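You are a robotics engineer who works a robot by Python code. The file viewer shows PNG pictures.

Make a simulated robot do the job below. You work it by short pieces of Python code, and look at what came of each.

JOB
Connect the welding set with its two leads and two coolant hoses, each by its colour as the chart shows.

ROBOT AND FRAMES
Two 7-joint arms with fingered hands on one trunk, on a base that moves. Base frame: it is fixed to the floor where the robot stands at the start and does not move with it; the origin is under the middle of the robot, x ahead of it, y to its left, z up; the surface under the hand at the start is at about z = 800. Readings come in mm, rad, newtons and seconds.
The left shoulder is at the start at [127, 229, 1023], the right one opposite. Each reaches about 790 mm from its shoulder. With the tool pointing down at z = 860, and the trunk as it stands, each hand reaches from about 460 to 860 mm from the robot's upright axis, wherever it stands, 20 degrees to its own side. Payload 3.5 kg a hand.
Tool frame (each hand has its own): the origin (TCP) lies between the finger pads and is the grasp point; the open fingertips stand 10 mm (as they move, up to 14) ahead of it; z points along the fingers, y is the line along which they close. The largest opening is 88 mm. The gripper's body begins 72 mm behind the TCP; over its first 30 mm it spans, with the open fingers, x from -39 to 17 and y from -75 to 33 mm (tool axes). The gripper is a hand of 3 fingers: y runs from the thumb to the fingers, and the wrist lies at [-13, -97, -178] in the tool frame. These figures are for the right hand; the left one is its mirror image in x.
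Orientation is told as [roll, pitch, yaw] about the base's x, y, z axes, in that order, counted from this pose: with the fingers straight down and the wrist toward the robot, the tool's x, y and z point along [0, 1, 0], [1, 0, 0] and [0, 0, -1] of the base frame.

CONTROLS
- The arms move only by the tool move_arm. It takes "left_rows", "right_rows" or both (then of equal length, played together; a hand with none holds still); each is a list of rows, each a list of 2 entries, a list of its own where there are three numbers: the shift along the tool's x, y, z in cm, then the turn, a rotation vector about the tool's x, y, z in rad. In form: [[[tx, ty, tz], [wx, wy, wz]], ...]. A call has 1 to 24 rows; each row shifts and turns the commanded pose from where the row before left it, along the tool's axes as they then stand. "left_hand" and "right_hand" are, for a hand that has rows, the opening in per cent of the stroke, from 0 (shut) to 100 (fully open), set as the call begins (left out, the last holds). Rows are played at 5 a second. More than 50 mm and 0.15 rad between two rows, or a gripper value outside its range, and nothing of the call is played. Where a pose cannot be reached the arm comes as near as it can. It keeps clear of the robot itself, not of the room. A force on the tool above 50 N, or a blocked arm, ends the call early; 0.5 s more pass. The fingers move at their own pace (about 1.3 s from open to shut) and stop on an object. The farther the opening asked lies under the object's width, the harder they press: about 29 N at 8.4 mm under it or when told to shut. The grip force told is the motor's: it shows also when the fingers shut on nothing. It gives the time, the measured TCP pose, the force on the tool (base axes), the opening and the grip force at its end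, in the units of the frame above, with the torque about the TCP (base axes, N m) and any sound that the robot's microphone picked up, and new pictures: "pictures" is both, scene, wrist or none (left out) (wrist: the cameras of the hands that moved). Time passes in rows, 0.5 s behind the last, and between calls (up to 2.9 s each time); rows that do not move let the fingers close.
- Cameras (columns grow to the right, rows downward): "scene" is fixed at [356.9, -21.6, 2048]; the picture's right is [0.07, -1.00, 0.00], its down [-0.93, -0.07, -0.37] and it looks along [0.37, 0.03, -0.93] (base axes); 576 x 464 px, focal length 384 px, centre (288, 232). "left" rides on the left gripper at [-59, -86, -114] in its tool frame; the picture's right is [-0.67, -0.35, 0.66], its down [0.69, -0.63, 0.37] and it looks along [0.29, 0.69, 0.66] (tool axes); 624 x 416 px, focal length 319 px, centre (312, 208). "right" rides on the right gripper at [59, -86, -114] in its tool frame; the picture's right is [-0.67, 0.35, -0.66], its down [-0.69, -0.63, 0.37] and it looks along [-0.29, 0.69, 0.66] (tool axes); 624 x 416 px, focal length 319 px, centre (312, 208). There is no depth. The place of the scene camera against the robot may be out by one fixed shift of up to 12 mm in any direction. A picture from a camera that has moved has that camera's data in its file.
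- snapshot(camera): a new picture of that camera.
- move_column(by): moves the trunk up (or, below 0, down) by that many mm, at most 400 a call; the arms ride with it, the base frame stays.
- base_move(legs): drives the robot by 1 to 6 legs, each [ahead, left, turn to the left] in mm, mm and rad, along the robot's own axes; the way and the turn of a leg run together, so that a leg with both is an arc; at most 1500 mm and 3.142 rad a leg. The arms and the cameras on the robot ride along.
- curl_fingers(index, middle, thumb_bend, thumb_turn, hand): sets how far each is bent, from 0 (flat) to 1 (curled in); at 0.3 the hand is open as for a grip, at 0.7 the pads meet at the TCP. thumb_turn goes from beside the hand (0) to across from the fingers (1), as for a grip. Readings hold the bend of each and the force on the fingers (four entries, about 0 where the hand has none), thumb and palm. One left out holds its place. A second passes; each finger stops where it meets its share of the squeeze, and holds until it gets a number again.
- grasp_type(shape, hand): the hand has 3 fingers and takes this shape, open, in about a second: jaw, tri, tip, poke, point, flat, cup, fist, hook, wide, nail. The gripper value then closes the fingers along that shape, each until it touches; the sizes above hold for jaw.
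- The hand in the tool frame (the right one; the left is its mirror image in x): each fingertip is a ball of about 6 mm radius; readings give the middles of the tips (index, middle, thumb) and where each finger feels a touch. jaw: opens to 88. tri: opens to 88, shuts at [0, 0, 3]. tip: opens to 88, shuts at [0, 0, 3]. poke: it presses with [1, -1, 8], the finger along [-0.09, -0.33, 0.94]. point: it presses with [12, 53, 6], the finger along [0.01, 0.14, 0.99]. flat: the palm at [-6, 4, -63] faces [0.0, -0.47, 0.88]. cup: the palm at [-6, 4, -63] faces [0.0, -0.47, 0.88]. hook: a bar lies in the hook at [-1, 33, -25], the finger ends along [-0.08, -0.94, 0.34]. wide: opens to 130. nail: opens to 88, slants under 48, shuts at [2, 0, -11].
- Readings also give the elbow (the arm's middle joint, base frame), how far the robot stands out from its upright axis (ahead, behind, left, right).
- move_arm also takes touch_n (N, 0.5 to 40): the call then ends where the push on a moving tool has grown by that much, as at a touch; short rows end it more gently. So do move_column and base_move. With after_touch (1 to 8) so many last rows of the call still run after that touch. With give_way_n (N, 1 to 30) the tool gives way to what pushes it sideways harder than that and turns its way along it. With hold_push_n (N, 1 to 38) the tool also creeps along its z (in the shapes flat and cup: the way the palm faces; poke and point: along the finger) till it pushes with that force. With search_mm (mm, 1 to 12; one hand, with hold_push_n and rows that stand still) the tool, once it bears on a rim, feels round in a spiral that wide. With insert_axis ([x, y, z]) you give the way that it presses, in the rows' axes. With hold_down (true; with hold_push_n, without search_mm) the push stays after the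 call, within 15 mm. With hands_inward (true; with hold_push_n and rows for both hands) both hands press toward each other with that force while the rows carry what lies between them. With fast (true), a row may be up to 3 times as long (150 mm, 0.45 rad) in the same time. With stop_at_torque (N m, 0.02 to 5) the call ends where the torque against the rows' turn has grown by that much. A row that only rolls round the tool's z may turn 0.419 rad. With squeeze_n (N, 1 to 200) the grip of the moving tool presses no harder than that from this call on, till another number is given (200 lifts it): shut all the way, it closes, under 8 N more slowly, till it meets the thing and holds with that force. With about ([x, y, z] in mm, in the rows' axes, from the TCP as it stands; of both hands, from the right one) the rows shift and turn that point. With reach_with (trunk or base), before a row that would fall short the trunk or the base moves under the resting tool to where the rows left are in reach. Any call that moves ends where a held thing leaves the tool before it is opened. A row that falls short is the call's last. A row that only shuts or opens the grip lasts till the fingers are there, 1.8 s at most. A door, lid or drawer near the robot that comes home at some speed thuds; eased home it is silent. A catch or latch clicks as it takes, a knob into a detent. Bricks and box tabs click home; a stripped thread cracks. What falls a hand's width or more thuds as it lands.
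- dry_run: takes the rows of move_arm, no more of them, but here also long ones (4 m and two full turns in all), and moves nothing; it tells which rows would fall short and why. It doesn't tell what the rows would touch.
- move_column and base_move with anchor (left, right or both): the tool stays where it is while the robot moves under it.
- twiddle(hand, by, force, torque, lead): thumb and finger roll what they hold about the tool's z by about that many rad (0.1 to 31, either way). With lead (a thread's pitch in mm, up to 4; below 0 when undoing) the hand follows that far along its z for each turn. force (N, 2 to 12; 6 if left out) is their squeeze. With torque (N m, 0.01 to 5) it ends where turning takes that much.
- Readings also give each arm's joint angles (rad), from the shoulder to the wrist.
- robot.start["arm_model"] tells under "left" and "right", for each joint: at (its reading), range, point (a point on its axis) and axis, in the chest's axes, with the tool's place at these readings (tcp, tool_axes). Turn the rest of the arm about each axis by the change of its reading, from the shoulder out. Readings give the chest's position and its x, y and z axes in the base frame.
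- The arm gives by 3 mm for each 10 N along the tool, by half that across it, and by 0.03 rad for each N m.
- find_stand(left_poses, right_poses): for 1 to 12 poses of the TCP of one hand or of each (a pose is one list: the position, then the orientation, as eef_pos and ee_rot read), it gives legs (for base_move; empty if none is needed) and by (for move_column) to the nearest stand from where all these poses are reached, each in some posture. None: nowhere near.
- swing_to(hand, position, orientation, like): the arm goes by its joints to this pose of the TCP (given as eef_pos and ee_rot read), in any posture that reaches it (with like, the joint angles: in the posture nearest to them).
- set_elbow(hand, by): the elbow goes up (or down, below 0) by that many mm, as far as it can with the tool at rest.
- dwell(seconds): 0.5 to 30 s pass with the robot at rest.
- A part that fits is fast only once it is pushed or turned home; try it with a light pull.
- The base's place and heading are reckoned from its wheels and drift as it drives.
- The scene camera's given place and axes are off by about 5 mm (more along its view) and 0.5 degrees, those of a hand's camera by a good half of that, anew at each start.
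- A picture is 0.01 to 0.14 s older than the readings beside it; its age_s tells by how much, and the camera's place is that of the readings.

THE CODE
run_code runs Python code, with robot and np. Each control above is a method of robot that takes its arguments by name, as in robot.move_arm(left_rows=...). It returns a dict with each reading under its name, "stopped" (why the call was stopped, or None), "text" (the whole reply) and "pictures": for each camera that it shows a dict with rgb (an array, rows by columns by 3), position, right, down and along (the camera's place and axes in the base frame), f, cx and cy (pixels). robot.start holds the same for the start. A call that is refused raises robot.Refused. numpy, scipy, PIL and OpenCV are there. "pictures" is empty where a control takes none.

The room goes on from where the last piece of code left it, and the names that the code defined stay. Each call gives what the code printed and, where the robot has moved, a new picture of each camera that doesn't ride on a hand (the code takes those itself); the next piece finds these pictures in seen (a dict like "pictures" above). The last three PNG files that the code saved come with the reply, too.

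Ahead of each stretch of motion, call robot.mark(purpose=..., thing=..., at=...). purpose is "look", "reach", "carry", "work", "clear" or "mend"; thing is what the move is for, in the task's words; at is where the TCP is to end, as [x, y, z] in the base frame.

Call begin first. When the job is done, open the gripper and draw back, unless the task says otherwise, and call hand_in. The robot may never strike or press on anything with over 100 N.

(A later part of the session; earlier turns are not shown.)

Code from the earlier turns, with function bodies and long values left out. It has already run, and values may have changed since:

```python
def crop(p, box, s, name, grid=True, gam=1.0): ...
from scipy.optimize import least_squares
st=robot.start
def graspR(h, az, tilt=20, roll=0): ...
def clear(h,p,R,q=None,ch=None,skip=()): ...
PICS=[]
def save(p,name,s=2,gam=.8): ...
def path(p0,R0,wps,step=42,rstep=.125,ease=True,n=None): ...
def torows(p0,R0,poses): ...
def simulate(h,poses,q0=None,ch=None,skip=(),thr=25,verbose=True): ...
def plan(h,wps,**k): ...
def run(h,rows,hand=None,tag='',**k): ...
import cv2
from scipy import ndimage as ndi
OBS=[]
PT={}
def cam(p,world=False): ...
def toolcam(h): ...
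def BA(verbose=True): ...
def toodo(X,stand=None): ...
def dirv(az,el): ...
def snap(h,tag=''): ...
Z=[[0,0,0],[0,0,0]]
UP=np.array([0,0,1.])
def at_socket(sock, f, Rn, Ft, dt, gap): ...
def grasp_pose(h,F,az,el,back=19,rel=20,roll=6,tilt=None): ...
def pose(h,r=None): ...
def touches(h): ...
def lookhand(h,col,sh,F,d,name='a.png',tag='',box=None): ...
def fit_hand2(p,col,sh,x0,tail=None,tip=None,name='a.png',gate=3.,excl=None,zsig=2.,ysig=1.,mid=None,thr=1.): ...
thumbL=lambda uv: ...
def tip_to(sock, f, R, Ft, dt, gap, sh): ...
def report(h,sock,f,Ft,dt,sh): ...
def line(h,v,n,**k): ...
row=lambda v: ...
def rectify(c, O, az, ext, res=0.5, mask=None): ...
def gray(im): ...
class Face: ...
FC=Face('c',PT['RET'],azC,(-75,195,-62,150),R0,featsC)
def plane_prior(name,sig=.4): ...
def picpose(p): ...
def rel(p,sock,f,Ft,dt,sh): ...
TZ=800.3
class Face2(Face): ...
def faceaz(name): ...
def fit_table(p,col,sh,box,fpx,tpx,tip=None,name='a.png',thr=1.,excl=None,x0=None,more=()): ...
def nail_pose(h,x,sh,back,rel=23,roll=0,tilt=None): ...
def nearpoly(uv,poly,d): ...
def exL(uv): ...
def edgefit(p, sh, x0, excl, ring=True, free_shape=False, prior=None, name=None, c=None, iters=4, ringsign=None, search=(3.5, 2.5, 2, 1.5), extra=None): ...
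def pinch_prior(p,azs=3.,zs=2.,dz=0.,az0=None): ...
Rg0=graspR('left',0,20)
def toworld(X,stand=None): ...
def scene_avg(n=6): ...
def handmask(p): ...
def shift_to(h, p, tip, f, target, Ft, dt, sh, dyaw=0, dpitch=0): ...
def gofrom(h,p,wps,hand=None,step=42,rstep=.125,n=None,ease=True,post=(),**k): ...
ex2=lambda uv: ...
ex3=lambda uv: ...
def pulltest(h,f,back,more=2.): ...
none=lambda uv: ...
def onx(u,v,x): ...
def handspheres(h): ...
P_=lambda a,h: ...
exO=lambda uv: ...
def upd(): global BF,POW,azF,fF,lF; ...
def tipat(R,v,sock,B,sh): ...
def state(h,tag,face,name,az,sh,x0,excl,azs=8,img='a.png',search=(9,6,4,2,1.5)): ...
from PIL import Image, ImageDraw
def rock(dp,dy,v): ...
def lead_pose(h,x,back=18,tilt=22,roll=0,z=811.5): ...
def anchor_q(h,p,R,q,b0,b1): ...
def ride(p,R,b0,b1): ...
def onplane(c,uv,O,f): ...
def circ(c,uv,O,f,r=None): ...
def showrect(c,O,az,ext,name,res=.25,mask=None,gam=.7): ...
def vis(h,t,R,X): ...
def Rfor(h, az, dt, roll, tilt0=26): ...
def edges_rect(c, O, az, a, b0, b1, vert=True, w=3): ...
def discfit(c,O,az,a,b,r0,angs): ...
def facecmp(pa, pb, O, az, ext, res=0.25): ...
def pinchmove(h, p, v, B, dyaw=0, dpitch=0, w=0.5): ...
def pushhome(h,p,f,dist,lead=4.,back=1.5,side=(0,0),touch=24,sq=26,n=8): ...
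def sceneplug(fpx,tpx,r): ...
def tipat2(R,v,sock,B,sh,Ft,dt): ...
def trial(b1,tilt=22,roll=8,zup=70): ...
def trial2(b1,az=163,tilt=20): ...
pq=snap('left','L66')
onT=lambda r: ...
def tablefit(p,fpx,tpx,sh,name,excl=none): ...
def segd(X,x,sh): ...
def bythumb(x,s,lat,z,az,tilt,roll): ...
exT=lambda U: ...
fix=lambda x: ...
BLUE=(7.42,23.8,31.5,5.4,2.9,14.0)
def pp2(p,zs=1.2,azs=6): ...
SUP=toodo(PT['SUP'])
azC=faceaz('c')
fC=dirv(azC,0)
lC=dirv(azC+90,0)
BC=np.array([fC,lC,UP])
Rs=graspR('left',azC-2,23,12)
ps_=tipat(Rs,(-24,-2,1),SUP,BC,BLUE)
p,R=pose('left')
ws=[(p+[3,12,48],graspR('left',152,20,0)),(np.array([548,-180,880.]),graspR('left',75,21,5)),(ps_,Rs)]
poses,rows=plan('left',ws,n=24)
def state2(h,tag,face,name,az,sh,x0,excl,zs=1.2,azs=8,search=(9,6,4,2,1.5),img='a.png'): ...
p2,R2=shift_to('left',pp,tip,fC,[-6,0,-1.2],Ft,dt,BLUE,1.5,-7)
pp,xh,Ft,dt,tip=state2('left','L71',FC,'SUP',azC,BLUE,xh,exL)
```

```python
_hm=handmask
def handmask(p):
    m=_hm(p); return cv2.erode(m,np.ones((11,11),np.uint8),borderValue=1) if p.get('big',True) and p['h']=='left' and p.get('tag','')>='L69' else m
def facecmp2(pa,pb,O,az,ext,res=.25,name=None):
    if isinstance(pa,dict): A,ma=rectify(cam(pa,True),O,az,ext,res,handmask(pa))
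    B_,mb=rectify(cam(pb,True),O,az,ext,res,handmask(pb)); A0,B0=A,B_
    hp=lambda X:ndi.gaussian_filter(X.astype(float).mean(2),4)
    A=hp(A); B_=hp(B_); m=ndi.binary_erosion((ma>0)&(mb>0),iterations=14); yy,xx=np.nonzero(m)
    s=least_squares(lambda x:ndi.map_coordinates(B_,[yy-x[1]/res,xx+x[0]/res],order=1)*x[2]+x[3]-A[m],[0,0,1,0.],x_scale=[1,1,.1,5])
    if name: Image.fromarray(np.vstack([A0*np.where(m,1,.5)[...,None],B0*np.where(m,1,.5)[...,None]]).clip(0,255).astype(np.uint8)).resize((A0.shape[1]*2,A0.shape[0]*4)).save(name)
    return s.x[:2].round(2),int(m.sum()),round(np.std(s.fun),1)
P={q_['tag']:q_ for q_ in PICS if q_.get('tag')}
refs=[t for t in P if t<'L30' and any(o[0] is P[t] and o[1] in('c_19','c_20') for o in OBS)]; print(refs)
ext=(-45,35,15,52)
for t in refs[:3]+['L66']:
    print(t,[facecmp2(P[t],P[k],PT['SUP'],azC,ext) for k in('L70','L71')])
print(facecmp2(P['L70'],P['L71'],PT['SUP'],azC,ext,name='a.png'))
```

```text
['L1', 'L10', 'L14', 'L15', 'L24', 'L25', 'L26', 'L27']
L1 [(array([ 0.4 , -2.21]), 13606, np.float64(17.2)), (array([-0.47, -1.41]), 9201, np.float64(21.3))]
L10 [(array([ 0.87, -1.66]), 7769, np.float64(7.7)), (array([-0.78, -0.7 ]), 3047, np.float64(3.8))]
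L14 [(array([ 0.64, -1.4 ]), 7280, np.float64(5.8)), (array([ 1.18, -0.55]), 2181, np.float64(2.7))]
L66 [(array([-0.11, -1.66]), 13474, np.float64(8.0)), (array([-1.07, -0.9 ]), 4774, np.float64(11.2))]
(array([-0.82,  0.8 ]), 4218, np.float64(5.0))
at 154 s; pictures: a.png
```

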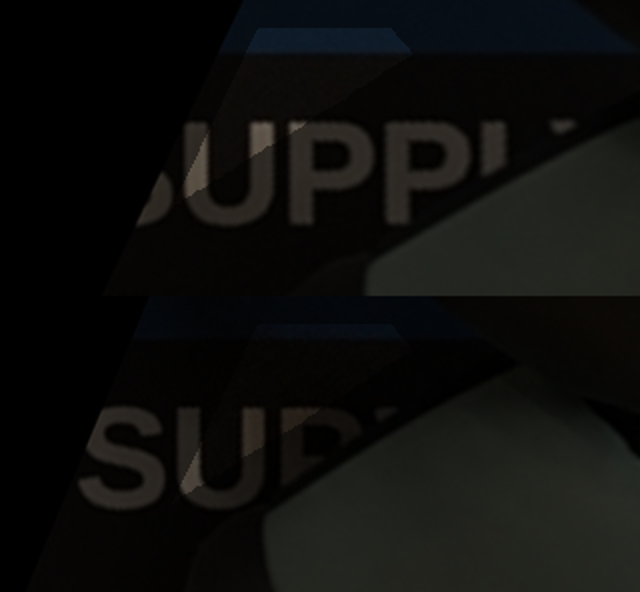

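```python
robot.mark(purpose='work',thing='blue hose plug into cooler SUPPLY',at=(picpose(pp)[0]+fC*18+UP*6).tolist())
p,R=pose('left'); d=fC*np.cos(.24)+UP*np.sin(.24)
rows=[row(lC*.85-UP*1.2+fC*.3)]*2+[row(d*1.7)]*5
r=run('left',rows,touch_n=4); touches('left')
pp,xh,Ft,dt,tip=state2('left','L72',None,'SUP',azC,BLUE,xh,exL)
print(facecmp2(P['L71'],pp,PT['SUP'],azC,ext,name='b.png'))
```

```text
t 156.0 stopped stopped in row 7 (left hand): the force on the tool changed by as much as was asked; the commanded pose now lies on the row's line, as far along as the tool got | pos [630.2, -135.5, 838.1] rot [0.276, 0.211, -1.73] F [-2.1, 0.4, -0.9] T [-0.02, -0.02, 0.05] gap 5.9 grip 14.0
  tips [[-3.1, 6.0, -9.9], [7.3, -1.7, -50.2], [-0.5, -15.7, -11.2]] ff [16.5, 0.0, 0.1, 0.1, 16.4, 0.0] q [1.866, 1.489, -1.593, 1.583, 2.562, -1.248, -1.183] elbow [329.9, 27.0, 1079.5] chest [110.8, -451.1, 1006.0]
  extra {'left_touch': [[-2.5, 3.1, -10.3], None, [-1.7, -11.6, -10.1]], "left joints allow a turn about the tool's z of": [3.316, -0.873], 'stopped in row 7 (left hand)': "the force on the tool changed by as much as was asked; the commanded pose now lies on the row's line, as far along as the tool got"}
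  touch(plug frame) [[-5.9, -3.1, 8.8], None, [-5.1, 11.6, 8.9]] tips [[-6.3, -6.0, 8.2], [-10.3, 1.7, 49.7], [-4.3, 15.7, 10.4]]
L72 x [ 7.74  6.11 11.82  4.75 18.54] sd [0.43 0.38 0.31 0.93 0.97] cost 3.8 n 51 tip [20.97  7.21 16.27]
   L72 tip rel socket (in,left,up) [2.03 1.45 1.36] front [-11.48   1.54  -2.3 ] yaw,pitch [-0.39 15.16]
   feats 0 F(in,left,up) [-2.13  0.13 -0.9 ]
(array([-0.62,  0.19]), 5110, np.float64(1.7))
at 156 s; pictures: scene, a.png, b.png
```

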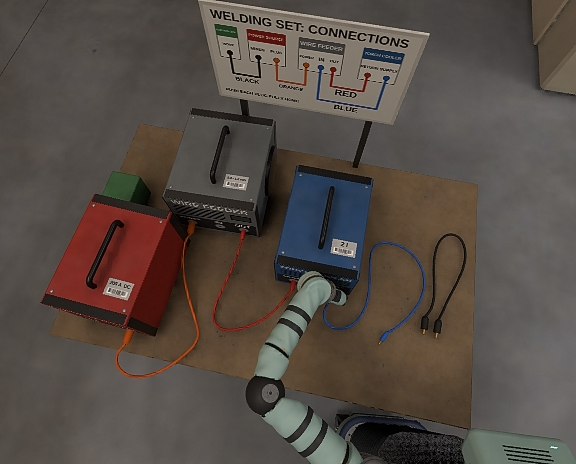

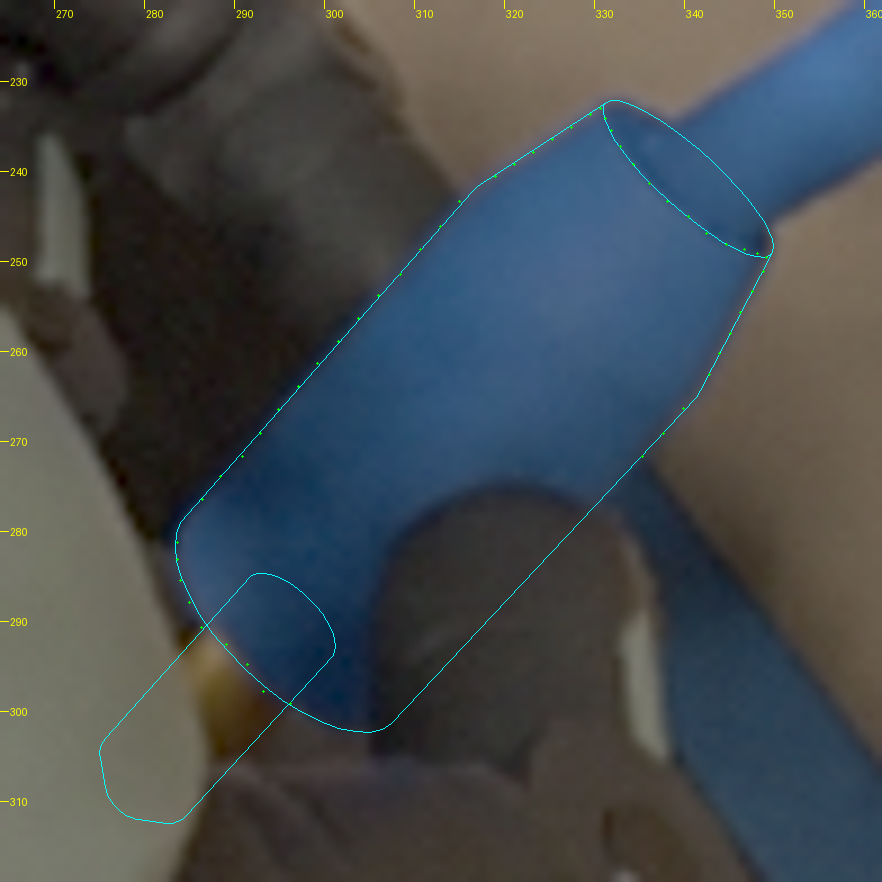

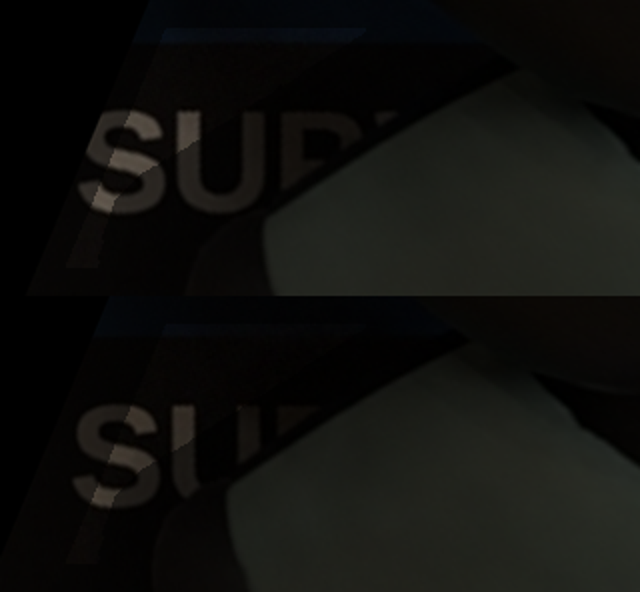

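```python
p,R=pose('left')
rows=[row(fC*1.0+UP*.2)]+[row(fC*.6+UP*1.3)]*3
r=run('left',rows,touch_n=7); touches('left')
pp,xh,Ft,dt,tip=state2('left','L73',None,'SUP',azC,BLUE,xh,exL)
print(facecmp2(P['L71'],pp,PT['SUP'],azC,ext))
```

```text
t 157.2 stopped None | pos [630.9, -135.9, 842.6] rot [0.276, 0.211, -1.73] F [-2.9, 0.3, -1.7] T [-0.02, -0.02, 0.05] gap 5.9 grip 14.1
  tips [[-4.1, 6.1, -10.7], [7.3, -1.7, -50.2], [-2.0, -15.1, -11.2]] ff [16.1, 0.0, 0.1, 0.1, 15.5, 0.1] q [1.871, 1.485, -1.59, 1.573, 2.571, -1.262, -1.18] elbow [336.8, 23.3, 1077.0] chest [110.7, -451.2, 1006.0]
  extra {'left_touch': [[-4.1, 2.5, -10.0], None, [-2.2, -11.4, -10.6]], "left joints allow a turn about the tool's z of": [3.316, -0.873]}
  touch(plug frame) [[-7.3, -2.5, 8.0], None, [-5.7, 11.4, 9.2]] tips [[-7.5, -6.1, 8.7], [-10.3, 1.7, 49.7], [-5.7, 15.1, 9.8]]
L73 x [ 6.83  5.54 10.11  2.07 11.73] sd [0.54 0.44 0.35 0.75 0.8 ] cost 3.2 n 51 tip [20.52  6.03 12.95]
   L73 tip rel socket (in,left,up) [2.23 2.06 1.24] front [-11.62   2.38  -0.71] yaw,pitch [-1.34  8.03]
   feats 0 F(in,left,up) [-2.91 -0.07 -1.7 ]
(array([-0.86, -0.45]), 2532, np.float64(1.4))
at 157 s; pictures: scene, a.png
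```

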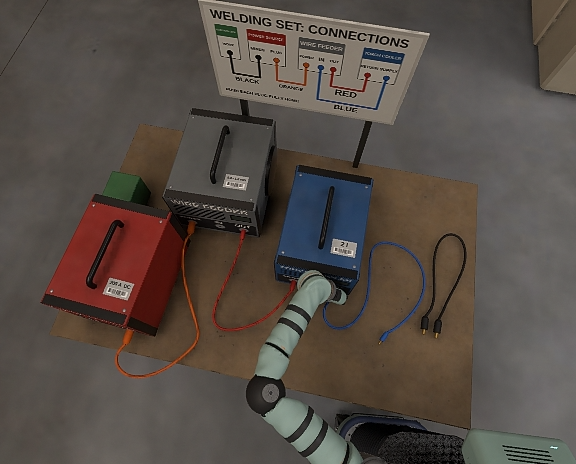

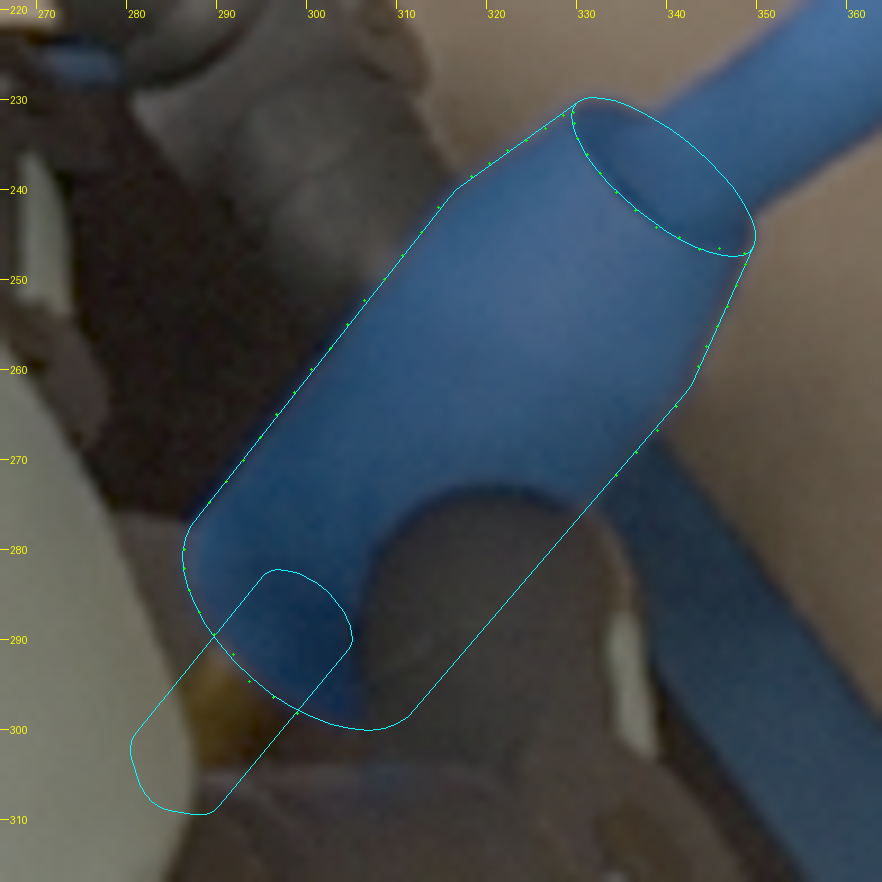

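```python
p,R=pose('left')
rows=[row(fC*.35+UP*1.15-lC*.2)]*3
r=run('left',rows,touch_n=7); touches('left')
pp,xh,Ft,dt,tip=state2('left','L74',None,'SUP',azC,BLUE,xh,exL)
print(facecmp2(P['L71'],pp,PT['SUP'],azC,ext))
showrect(cam(pp,True),PT['SUP'],azC,(-50,40,-40,55),'b.png',.1,gam=.45)
```

```text
t 158.3 stopped None | pos [632.3, -138.0, 845.7] rot [0.274, 0.211, -1.73] F [-3.8, 0.5, -2.8] T [-0.01, 0.0, 0.03] gap 5.9 grip 14.1
  tips [[-5.1, 6.0, -10.2], [7.3, -1.7, -50.2], [-2.0, -15.1, -11.2]] ff [16.6, 0.0, 0.0, 0.0, 15.9, 0.0] q [1.876, 1.482, -1.587, 1.566, 2.574, -1.272, -1.173] elbow [336.6, 26.8, 1079.4] chest [110.8, -451.1, 1006.0]
  extra {'left_touch': [[-3.8, 3.3, -9.7], None, [-2.4, -11.2, -9.8]], "left joints allow a turn about the tool's z of": [3.316, -0.873]}
  touch(plug frame) [[-6.9, -3.3, 7.8], None, [-5.6, 11.2, 8.4]] tips [[-8.3, -6.0, 7.8], [-10.3, 1.7, 49.7], [-5.7, 15.1, 9.8]]
L74 x [6.99 5.5  8.44 2.15 4.72] sd [0.55 0.45 0.36 0.67 0.67] cost 3.4 n 49 tip [20.94  6.03  9.59]
   L74 tip rel socket (in,left,up) [ 3.52 -0.37  1.53] front [-10.47  -0.39   1.27] yaw,pitch [0.08 1.07]
   feats 0 F(in,left,up) [-3.83  0.02 -2.8 ]
(array([ 1.5 , -0.08]), 2003, np.float64(1.6))
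at 158 s; pictures: scene, a.png, b.png
```

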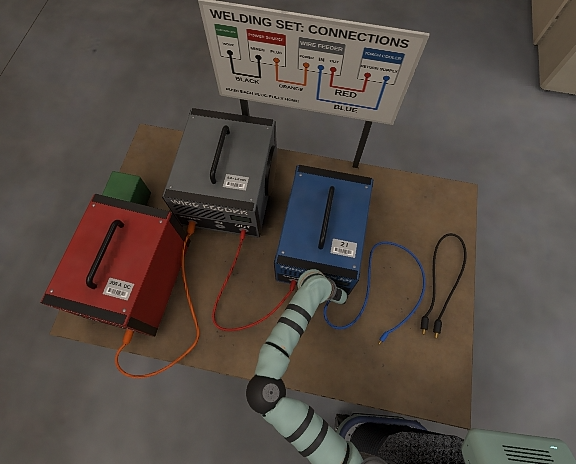

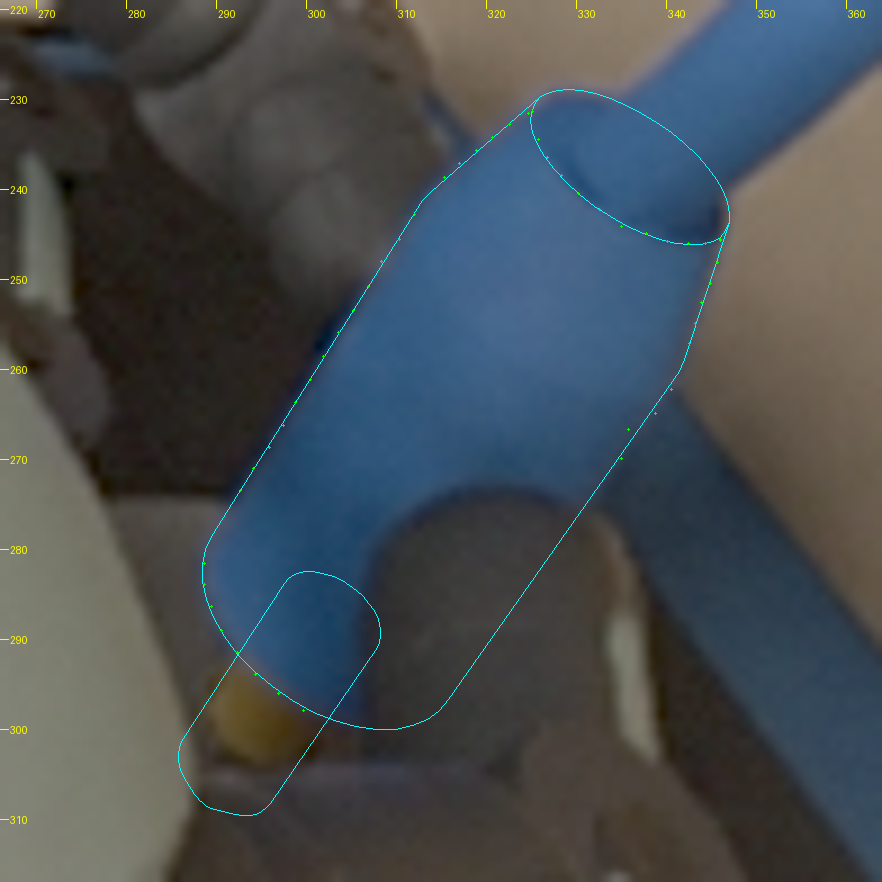

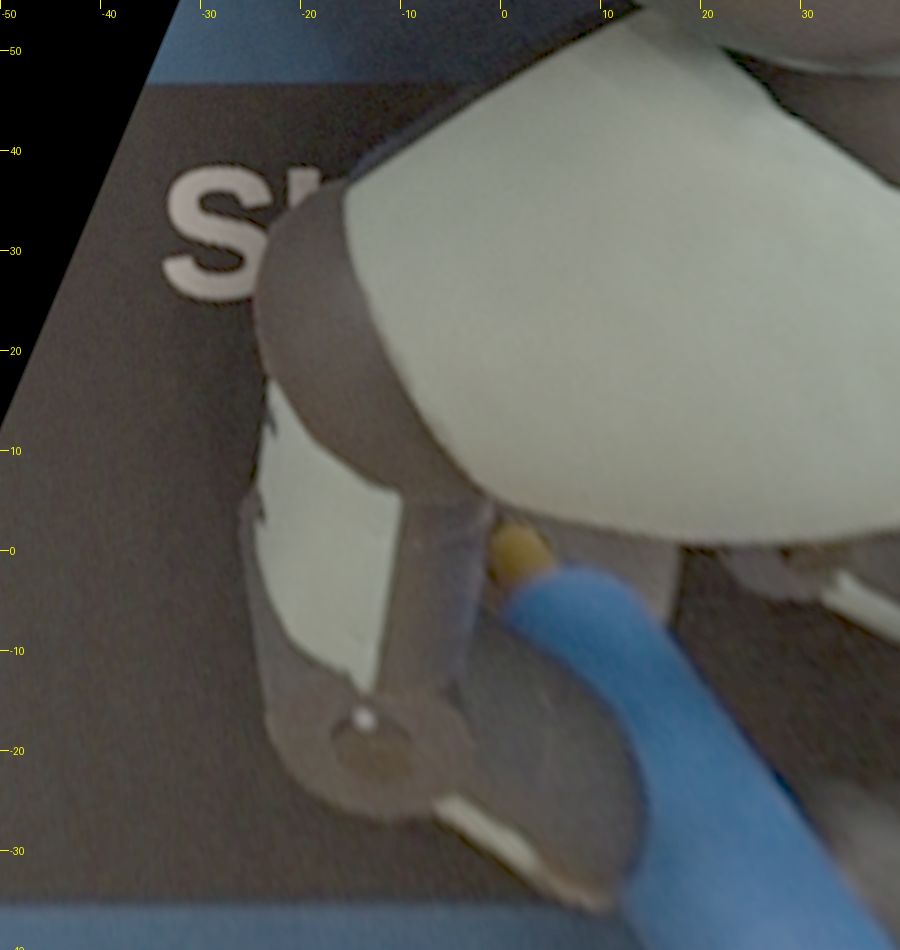

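```python
r=pushhome('left',pp,fC,14.5,lead=2,back=6,side=(0,-1.0),touch=14,sq=20)
pp,xh,Ft,dt,tip=state2('left','L75',None,'SUP',azC,BLUE,xh,exL)
```

```text
end clear {'fing': (8, 'blue'), 'thumb': (11, 'blue'), 'palm': (11, 'blue'), 'flange': (9, 'blue'), 'cam': (77, 'blue'), 'wrist': (19, 'blue')}
t 160.3 stopped None | pos [643.6, -138.2, 847.0] rot [0.37, 0.213, -1.767] F [-16.0, -0.5, -6.3] T [0.0, -0.09, 0.01] gap 5.2 grip 19.5
  tips [[-2.8, 6.1, -9.6], [7.3, -1.7, -50.2], [-4.4, -15.2, -10.8]] ff [22.5, 0.0, 0.1, 0.0, 18.4, 0.0] q [1.836, 1.482, -1.546, 1.564, 2.548, -1.208, -1.29] elbow [335.9, 28.4, 1076.0] chest [108.4, -452.0, 1005.4]
  extra {'left_touch': [[-2.7, 3.0, -7.9], None, [-2.6, -10.4, -8.7]], "left joints allow a turn about the tool's z of": [3.142, -0.873], 'heard': 'snap'}
  touch(plug frame) [[-5.2, -3.0, 6.5], None, [-5.4, 10.4, 7.3]] tips [[-5.9, -6.1, 8.1], [-10.3, 1.7, 49.7], [-7.8, 15.2, 8.6]]
L75 x [ 5.92 13.3  11.84 21.61  8.96] sd [0.67 0.82 0.62 1.86 1.49] cost 14.4 n 39 tip [18.78 18.4  14.02]
   L75 tip rel socket (in,left,up) [12.94 10.94  9.54] front [-0.15  7.4   6.06] yaw,pitch [15.14 14.41]
   feats 0 F(in,left,up) [-15.81  -2.52  -6.3 ]
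at 160 s; pictures: scene, a.png
```

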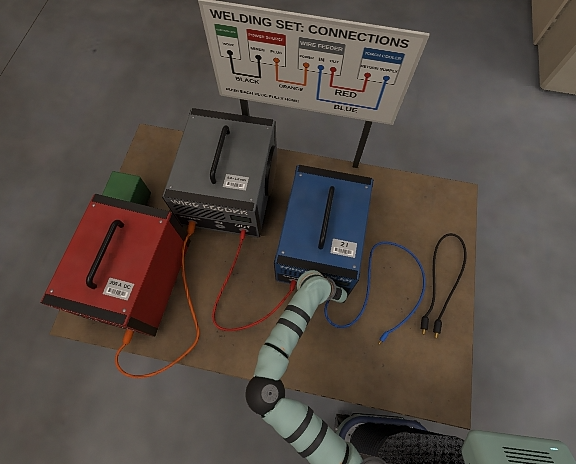

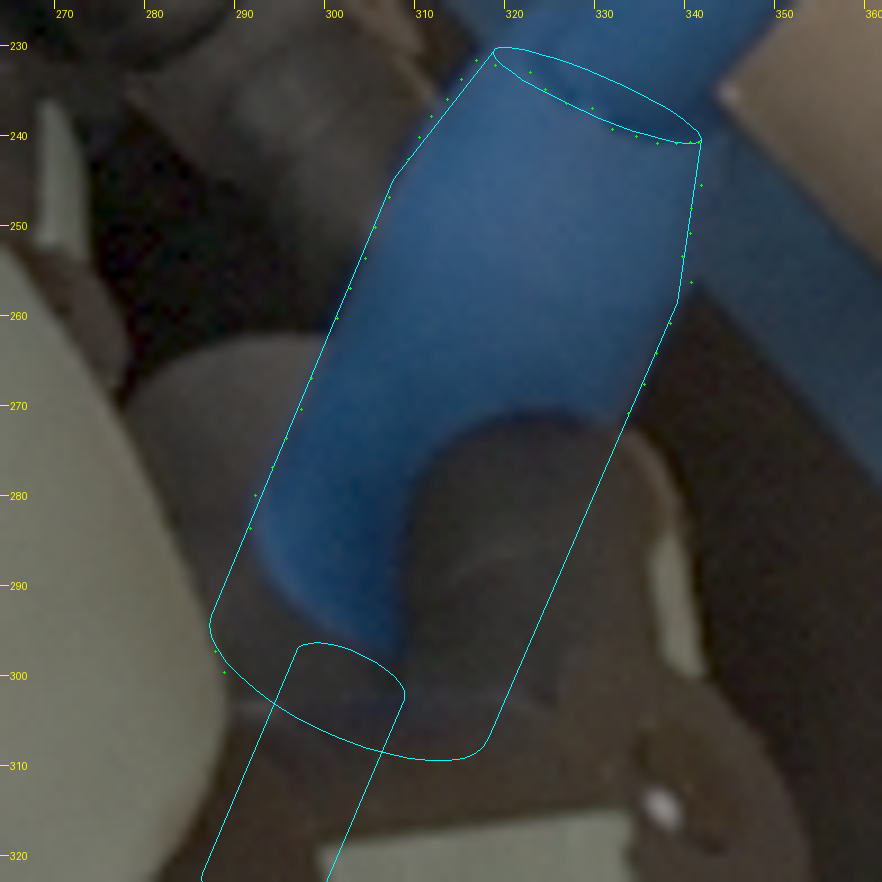

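```python
p,R=pose('left'); run('left',[row(-fC*4.1-UP*.6)]*2+[Z,Z,Z]); F=BC@np.array(st['left_mean force']); print(F)
if F[0]<2.8: run('left',[row(-fC*min(3,(4.5-F[0])*.4)),Z,Z]); print(BC@np.array(st['left_mean force']))
pp,xh,Ft,dt,tip=state2('left','L76',None,'SUP',azC,BLUE,np.array([5,5.5,7,4,-3.]),exL,search=(4,3,2,1.5))
xb2=tablefit(P['L70'],(264,26),(244,61),BLUE,'b.png'); print(xb2)
S=scene_avg(6); cS=cam(S); crop(S,(310,220,480,360),6,'c.png',.8)
```

```text
t 161.3 stopped None | pos [642.3, -137.6, 845.7] rot [0.37, 0.212, -1.765] F [4.4, 0.5, -0.2] T [-0.03, 0.09, 0.04] gap 5.7 grip 19.4
  tips [[-2.8, 6.1, -9.6], [7.3, -1.7, -50.2], [-1.7, -14.9, -11.2]] ff [20.8, 0.0, 0.0, 0.0, 22.2, 0.0] q [1.834, 1.499, -1.541, 1.588, 2.541, -1.201, -1.283] elbow [327.6, 26.4, 1075.9] chest [112.0, -450.6, 1005.5]
  extra {'left_mean force': [2.88, 1.19, -0.67], 'left_touch': [[-1.2, 3.1, -7.7], None, [-1.6, -10.8, -9.7]], 'right_mean force': [0.37, -0.16, -0.15], "left joints allow a turn about the tool's z of": [3.142, -0.873]}
[ 2.71  1.54 -0.67]
t 162.0 stopped None | pos [642.1, -137.5, 845.6] rot [0.37, 0.212, -1.765] F [6.0, 0.4, -0.1] T [0.0, 0.04, 0.04] gap 5.7 grip 19.4
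  tips [[-2.8, 6.1, -9.6], [7.3, -1.7, -50.2], [-1.7, -14.9, -11.2]] ff [20.7, 0.0, 0.0, 0.1, 22.2, 0.1] q [1.833, 1.501, -1.541, 1.59, 2.541, -1.199, -1.283] elbow [328.7, 29.0, 1075.0] chest [112.1, -450.7, 1005.5]
  extra {'left_mean force': [5.6, 0.17, -0.84], 'left_touch': [[-1.0, 2.8, -8.0], None, [-0.8, -11.2, -9.2]], 'right_mean force': [0.1, -0.02, 0.08], "left joints allow a turn about the tool's z of": [3.142, -0.873]}
[ 5.53  0.88 -0.84]
L76 x [ 6.85  6.96  7.77  5.96 -1.21] sd [0.77 0.58 0.5  0.81 0.69] cost 6.2 n 46 tip [20.77  8.42  7.47]
   L76 tip rel socket (in,left,up) [13.11  1.97  1.45] front [-0.88  1.52  1.14] yaw,pitch [1.84 1.25]
   feats 0 F(in,left,up) [ 5.53  0.88 -0.84]
L70 x [ 510.98 -298.09  807.46  143.72    0.71] sd [1.43 1.43 0.52 3.89 2.45] cost 1.9 n 39 tip [ 499.69 -289.81  807.63]
[ 510.98 -298.09  807.46  143.72    0.71]
at 162 s; pictures: scene, a.png, b.png, c.png
```

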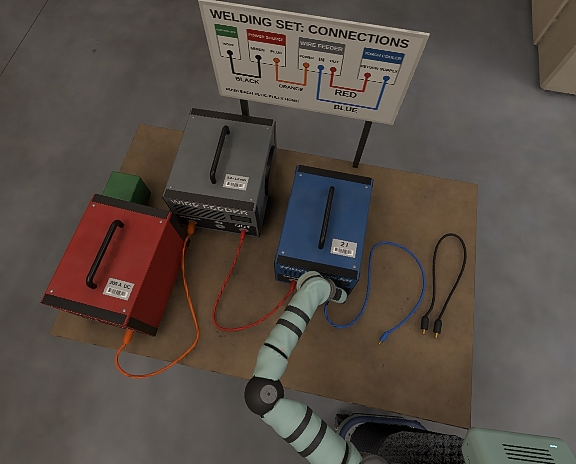

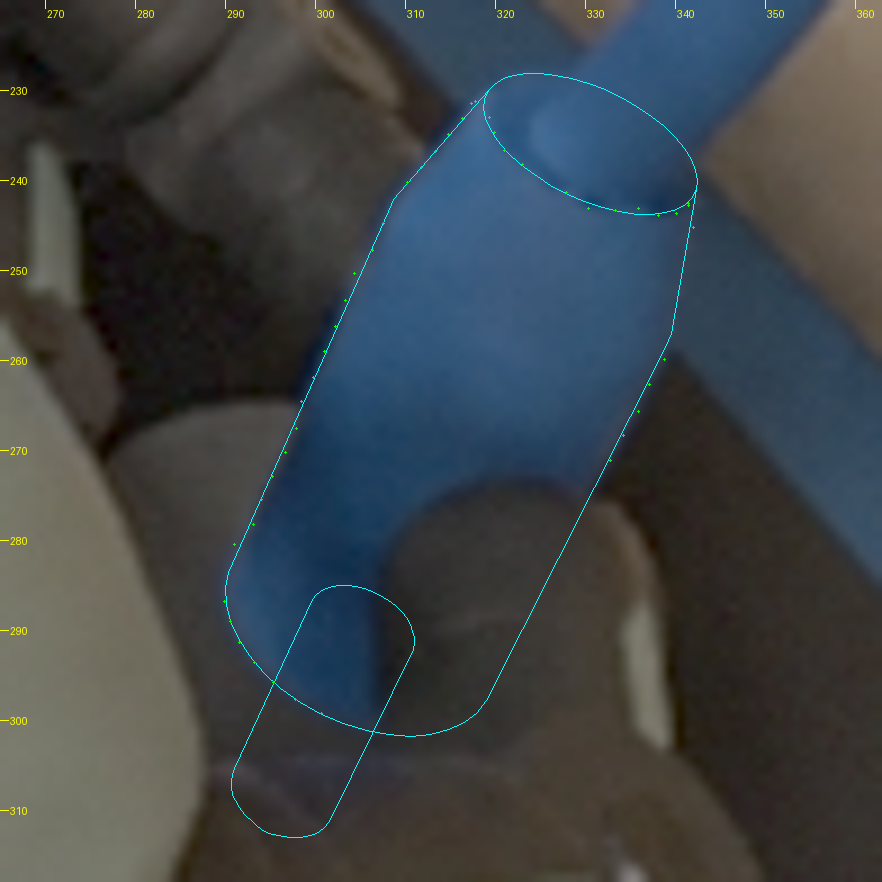

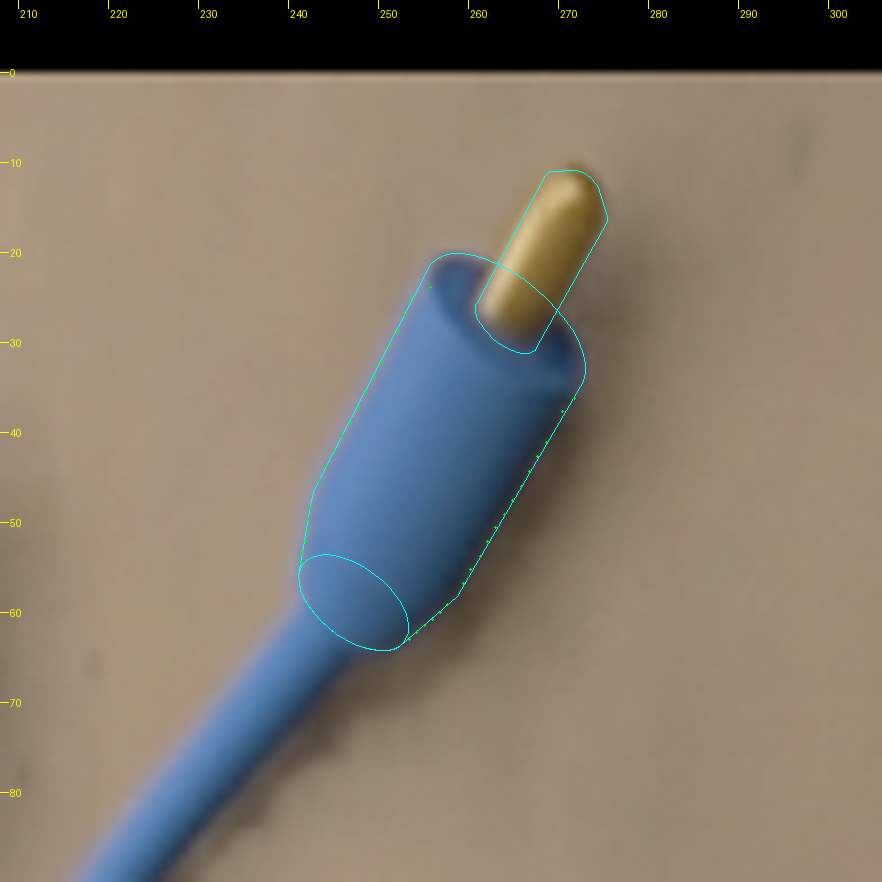

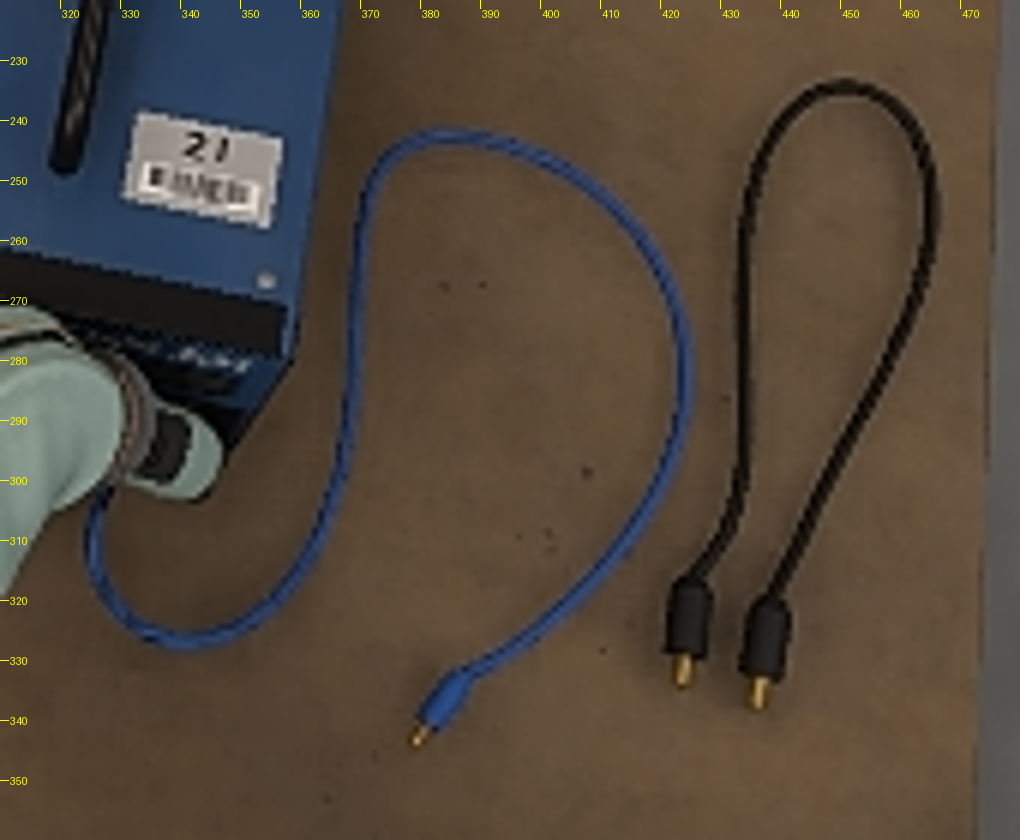

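```python
p,R=pose('left'); p1=p+fC*1.8
pb,Rb=lead_pose('left',xb2,back=17,tilt=23,z=807.3)
ws=[(p-R[:,2]*35-fC*4,R),(np.array([555,-215,900.]),graspR('left',70,22,5)),(pb-Rb[:,2]*36,Rb)]
poses=path(p1,R,ws,n=22); rows=[row(fC*1.8),Z]+torows(p1,R,poses); print(max(np.linalg.norm(r_[1]) for r_ in rows)); simulate('left',poses+[(pb,Rb)])
d=robot.dry_run(left_rows=rows)['text']; print(d[:60])
if d.startswith('every'):
    robot.mark(purpose='reach',thing='second plug of the blue hose',at=pb.tolist())
    r=run('left',rows,hand=31)
    pp=snap('left','L77'); save(pp,'b.png')
    x=edgefit(pp,BLUE,xb2,exT,c=cam(pp),prior=lambda x:np.array([(x[2]-TZ-7.4)/.5,x[4]/2]),search=(8,5,3,1.5),name='a.png')
```

```text
0.13741568255835732
sim n 23 err 0.0 dq 0.27 q [ 2.38  0.63 -2.12  1.86  2.36 -1.87  2.86] elbow [ 441. -206. 1151.] {'fing': (18, 'blue'), 'thumb': (20, 'blue'), 'palm': (21, 'blue'), 'flange': (18, 'blue')}
every row is in reach
left fingertips at the last pose, as n
t 167.9 stopped None | pos [531.1, -310.6, 832.4] rot [0.406, -0.006, 0.933] F [-1.0, 0.0, 0.2] T [0.01, 0.01, 0.01] gap 27.4 grip 0.0
  tips [[-1.1, 19.3, -10.1], [6.5, -3.0, -40.1], [-0.2, -20.5, -10.7]] ff [0.0, 0.0, 0.0, 0.0, 0.0, 0.0] q [2.454, 0.641, -2.122, 1.834, 2.44, -1.909, 2.81] elbow [426.8, -208.1, 1175.9] chest [110.1, -454.0, 1008.1]
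  extra {"left joints allow a turn about the tool's z of": [2.967, -0.524]}
L77 x [ 508.21 -299.73  807.3   147.62    2.72] sd [0.62 0.72 0.66 1.36 1.54] cost 2.9 n 45 tip [ 496.4  -292.24  807.97]
at 168 s; pictures: scene, b.png, a.png
```

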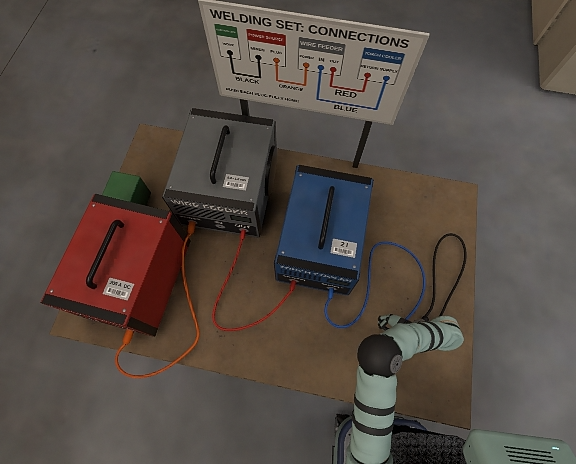

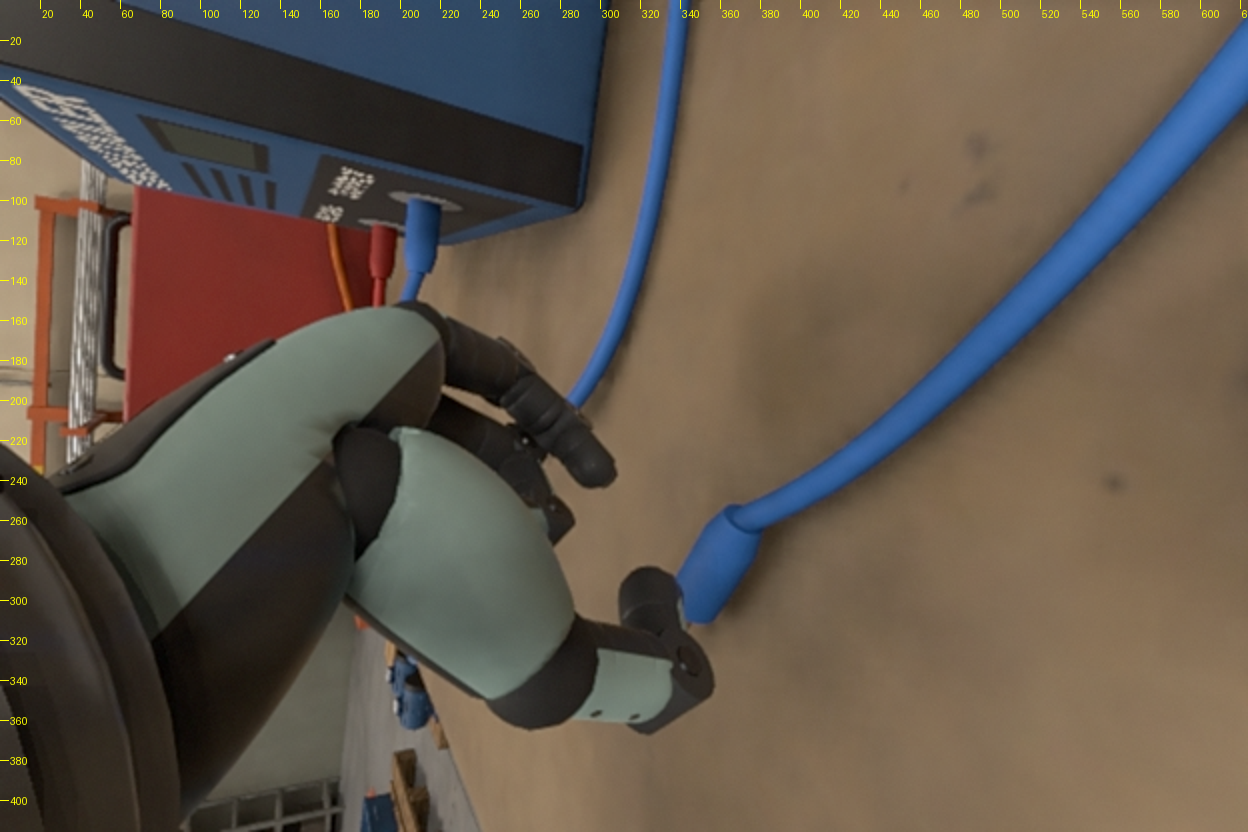

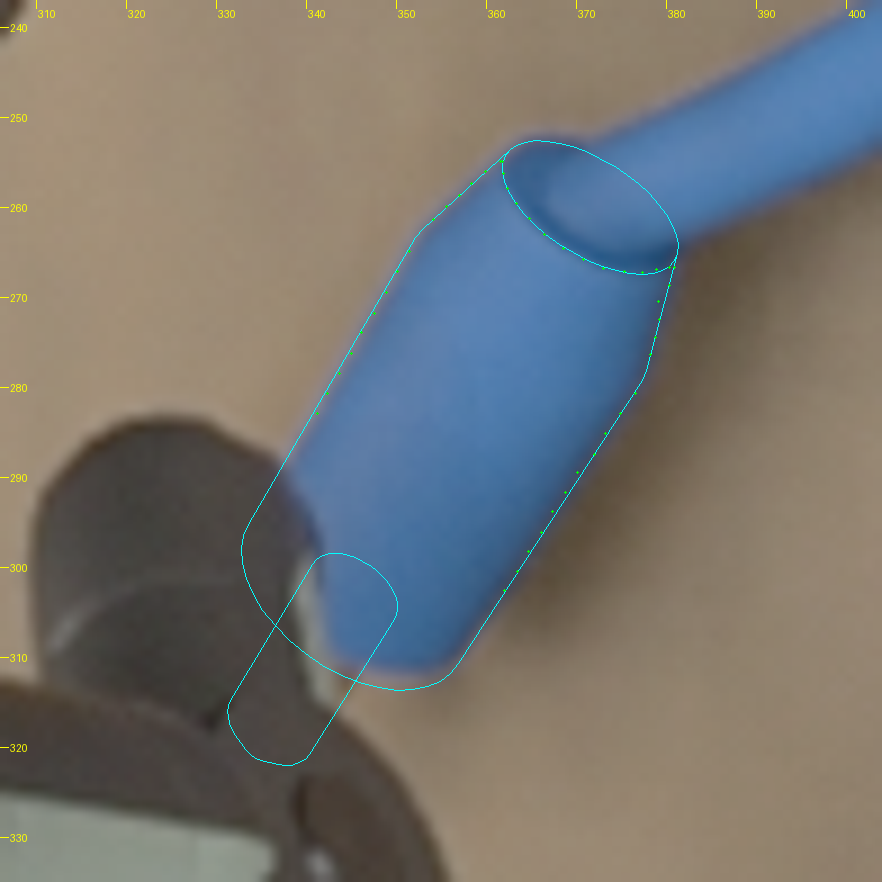

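```python
xb2=np.array([508.9,-299.6,807.6,146,0]); pb,Rb=lead_pose('left',xb2,back=18,tilt=27,z=807.8)
r=gofrom('left',pp,[(pb,Rb)],n=4)
pp=snap('left','L78')
x=edgefit(pp,BLUE,xb2,exT,c=cam(pp),prior=lambda x:np.array([(x[2]-TZ-7.4)/.8,x[4]/1.5]),search=(6,4,2,1.5),name='a.png')
t_,R_=picpose(pp); B=np.array([dirv(x[3],0),dirv(x[3]+90,0),UP]); tr=(pp['tips']@R_.T+t_-x[:3])@B.T; print(tr)
```

```text
t 169.2 stopped None | pos [518.9, -306.8, 797.8] rot [0.468, 0.001, 0.985] F [-0.4, 0.0, 0.0] T [-0.01, 0.0, -0.01] gap 27.5 grip 0.0
  tips [[-1.1, 19.3, -10.1], [6.5, -3.0, -40.1], [-0.2, -20.5, -10.7]] ff [0.2, 0.0, 0.0, 0.1, 0.0, 0.0] q [2.375, 0.593, -2.145, 1.798, 2.459, -1.909, 2.838] elbow [441.0, -219.7, 1150.9] chest [109.9, -454.0, 1008.4]
  extra {"left joints allow a turn about the tool's z of": [2.967, -0.349]}
  touch(plug frame) [None, None, None] tips [[-4.5, -19.3, 9.1], [-7.6, 3.0, 39.9], [-3.8, 20.5, 10.0]]
L78 x [ 508.63 -298.41  805.6   146.33    0.12] sd [0.45 1.03 0.45 0.65 0.62] cost 6.9 n 46 tip [ 496.98 -290.65  805.63]
[[-18.43 -21.07   1.24]
 [-25.16   1.18  31.48]
 [-17.85  18.73   2.26]]
at 169 s; pictures: scene, a.png
```

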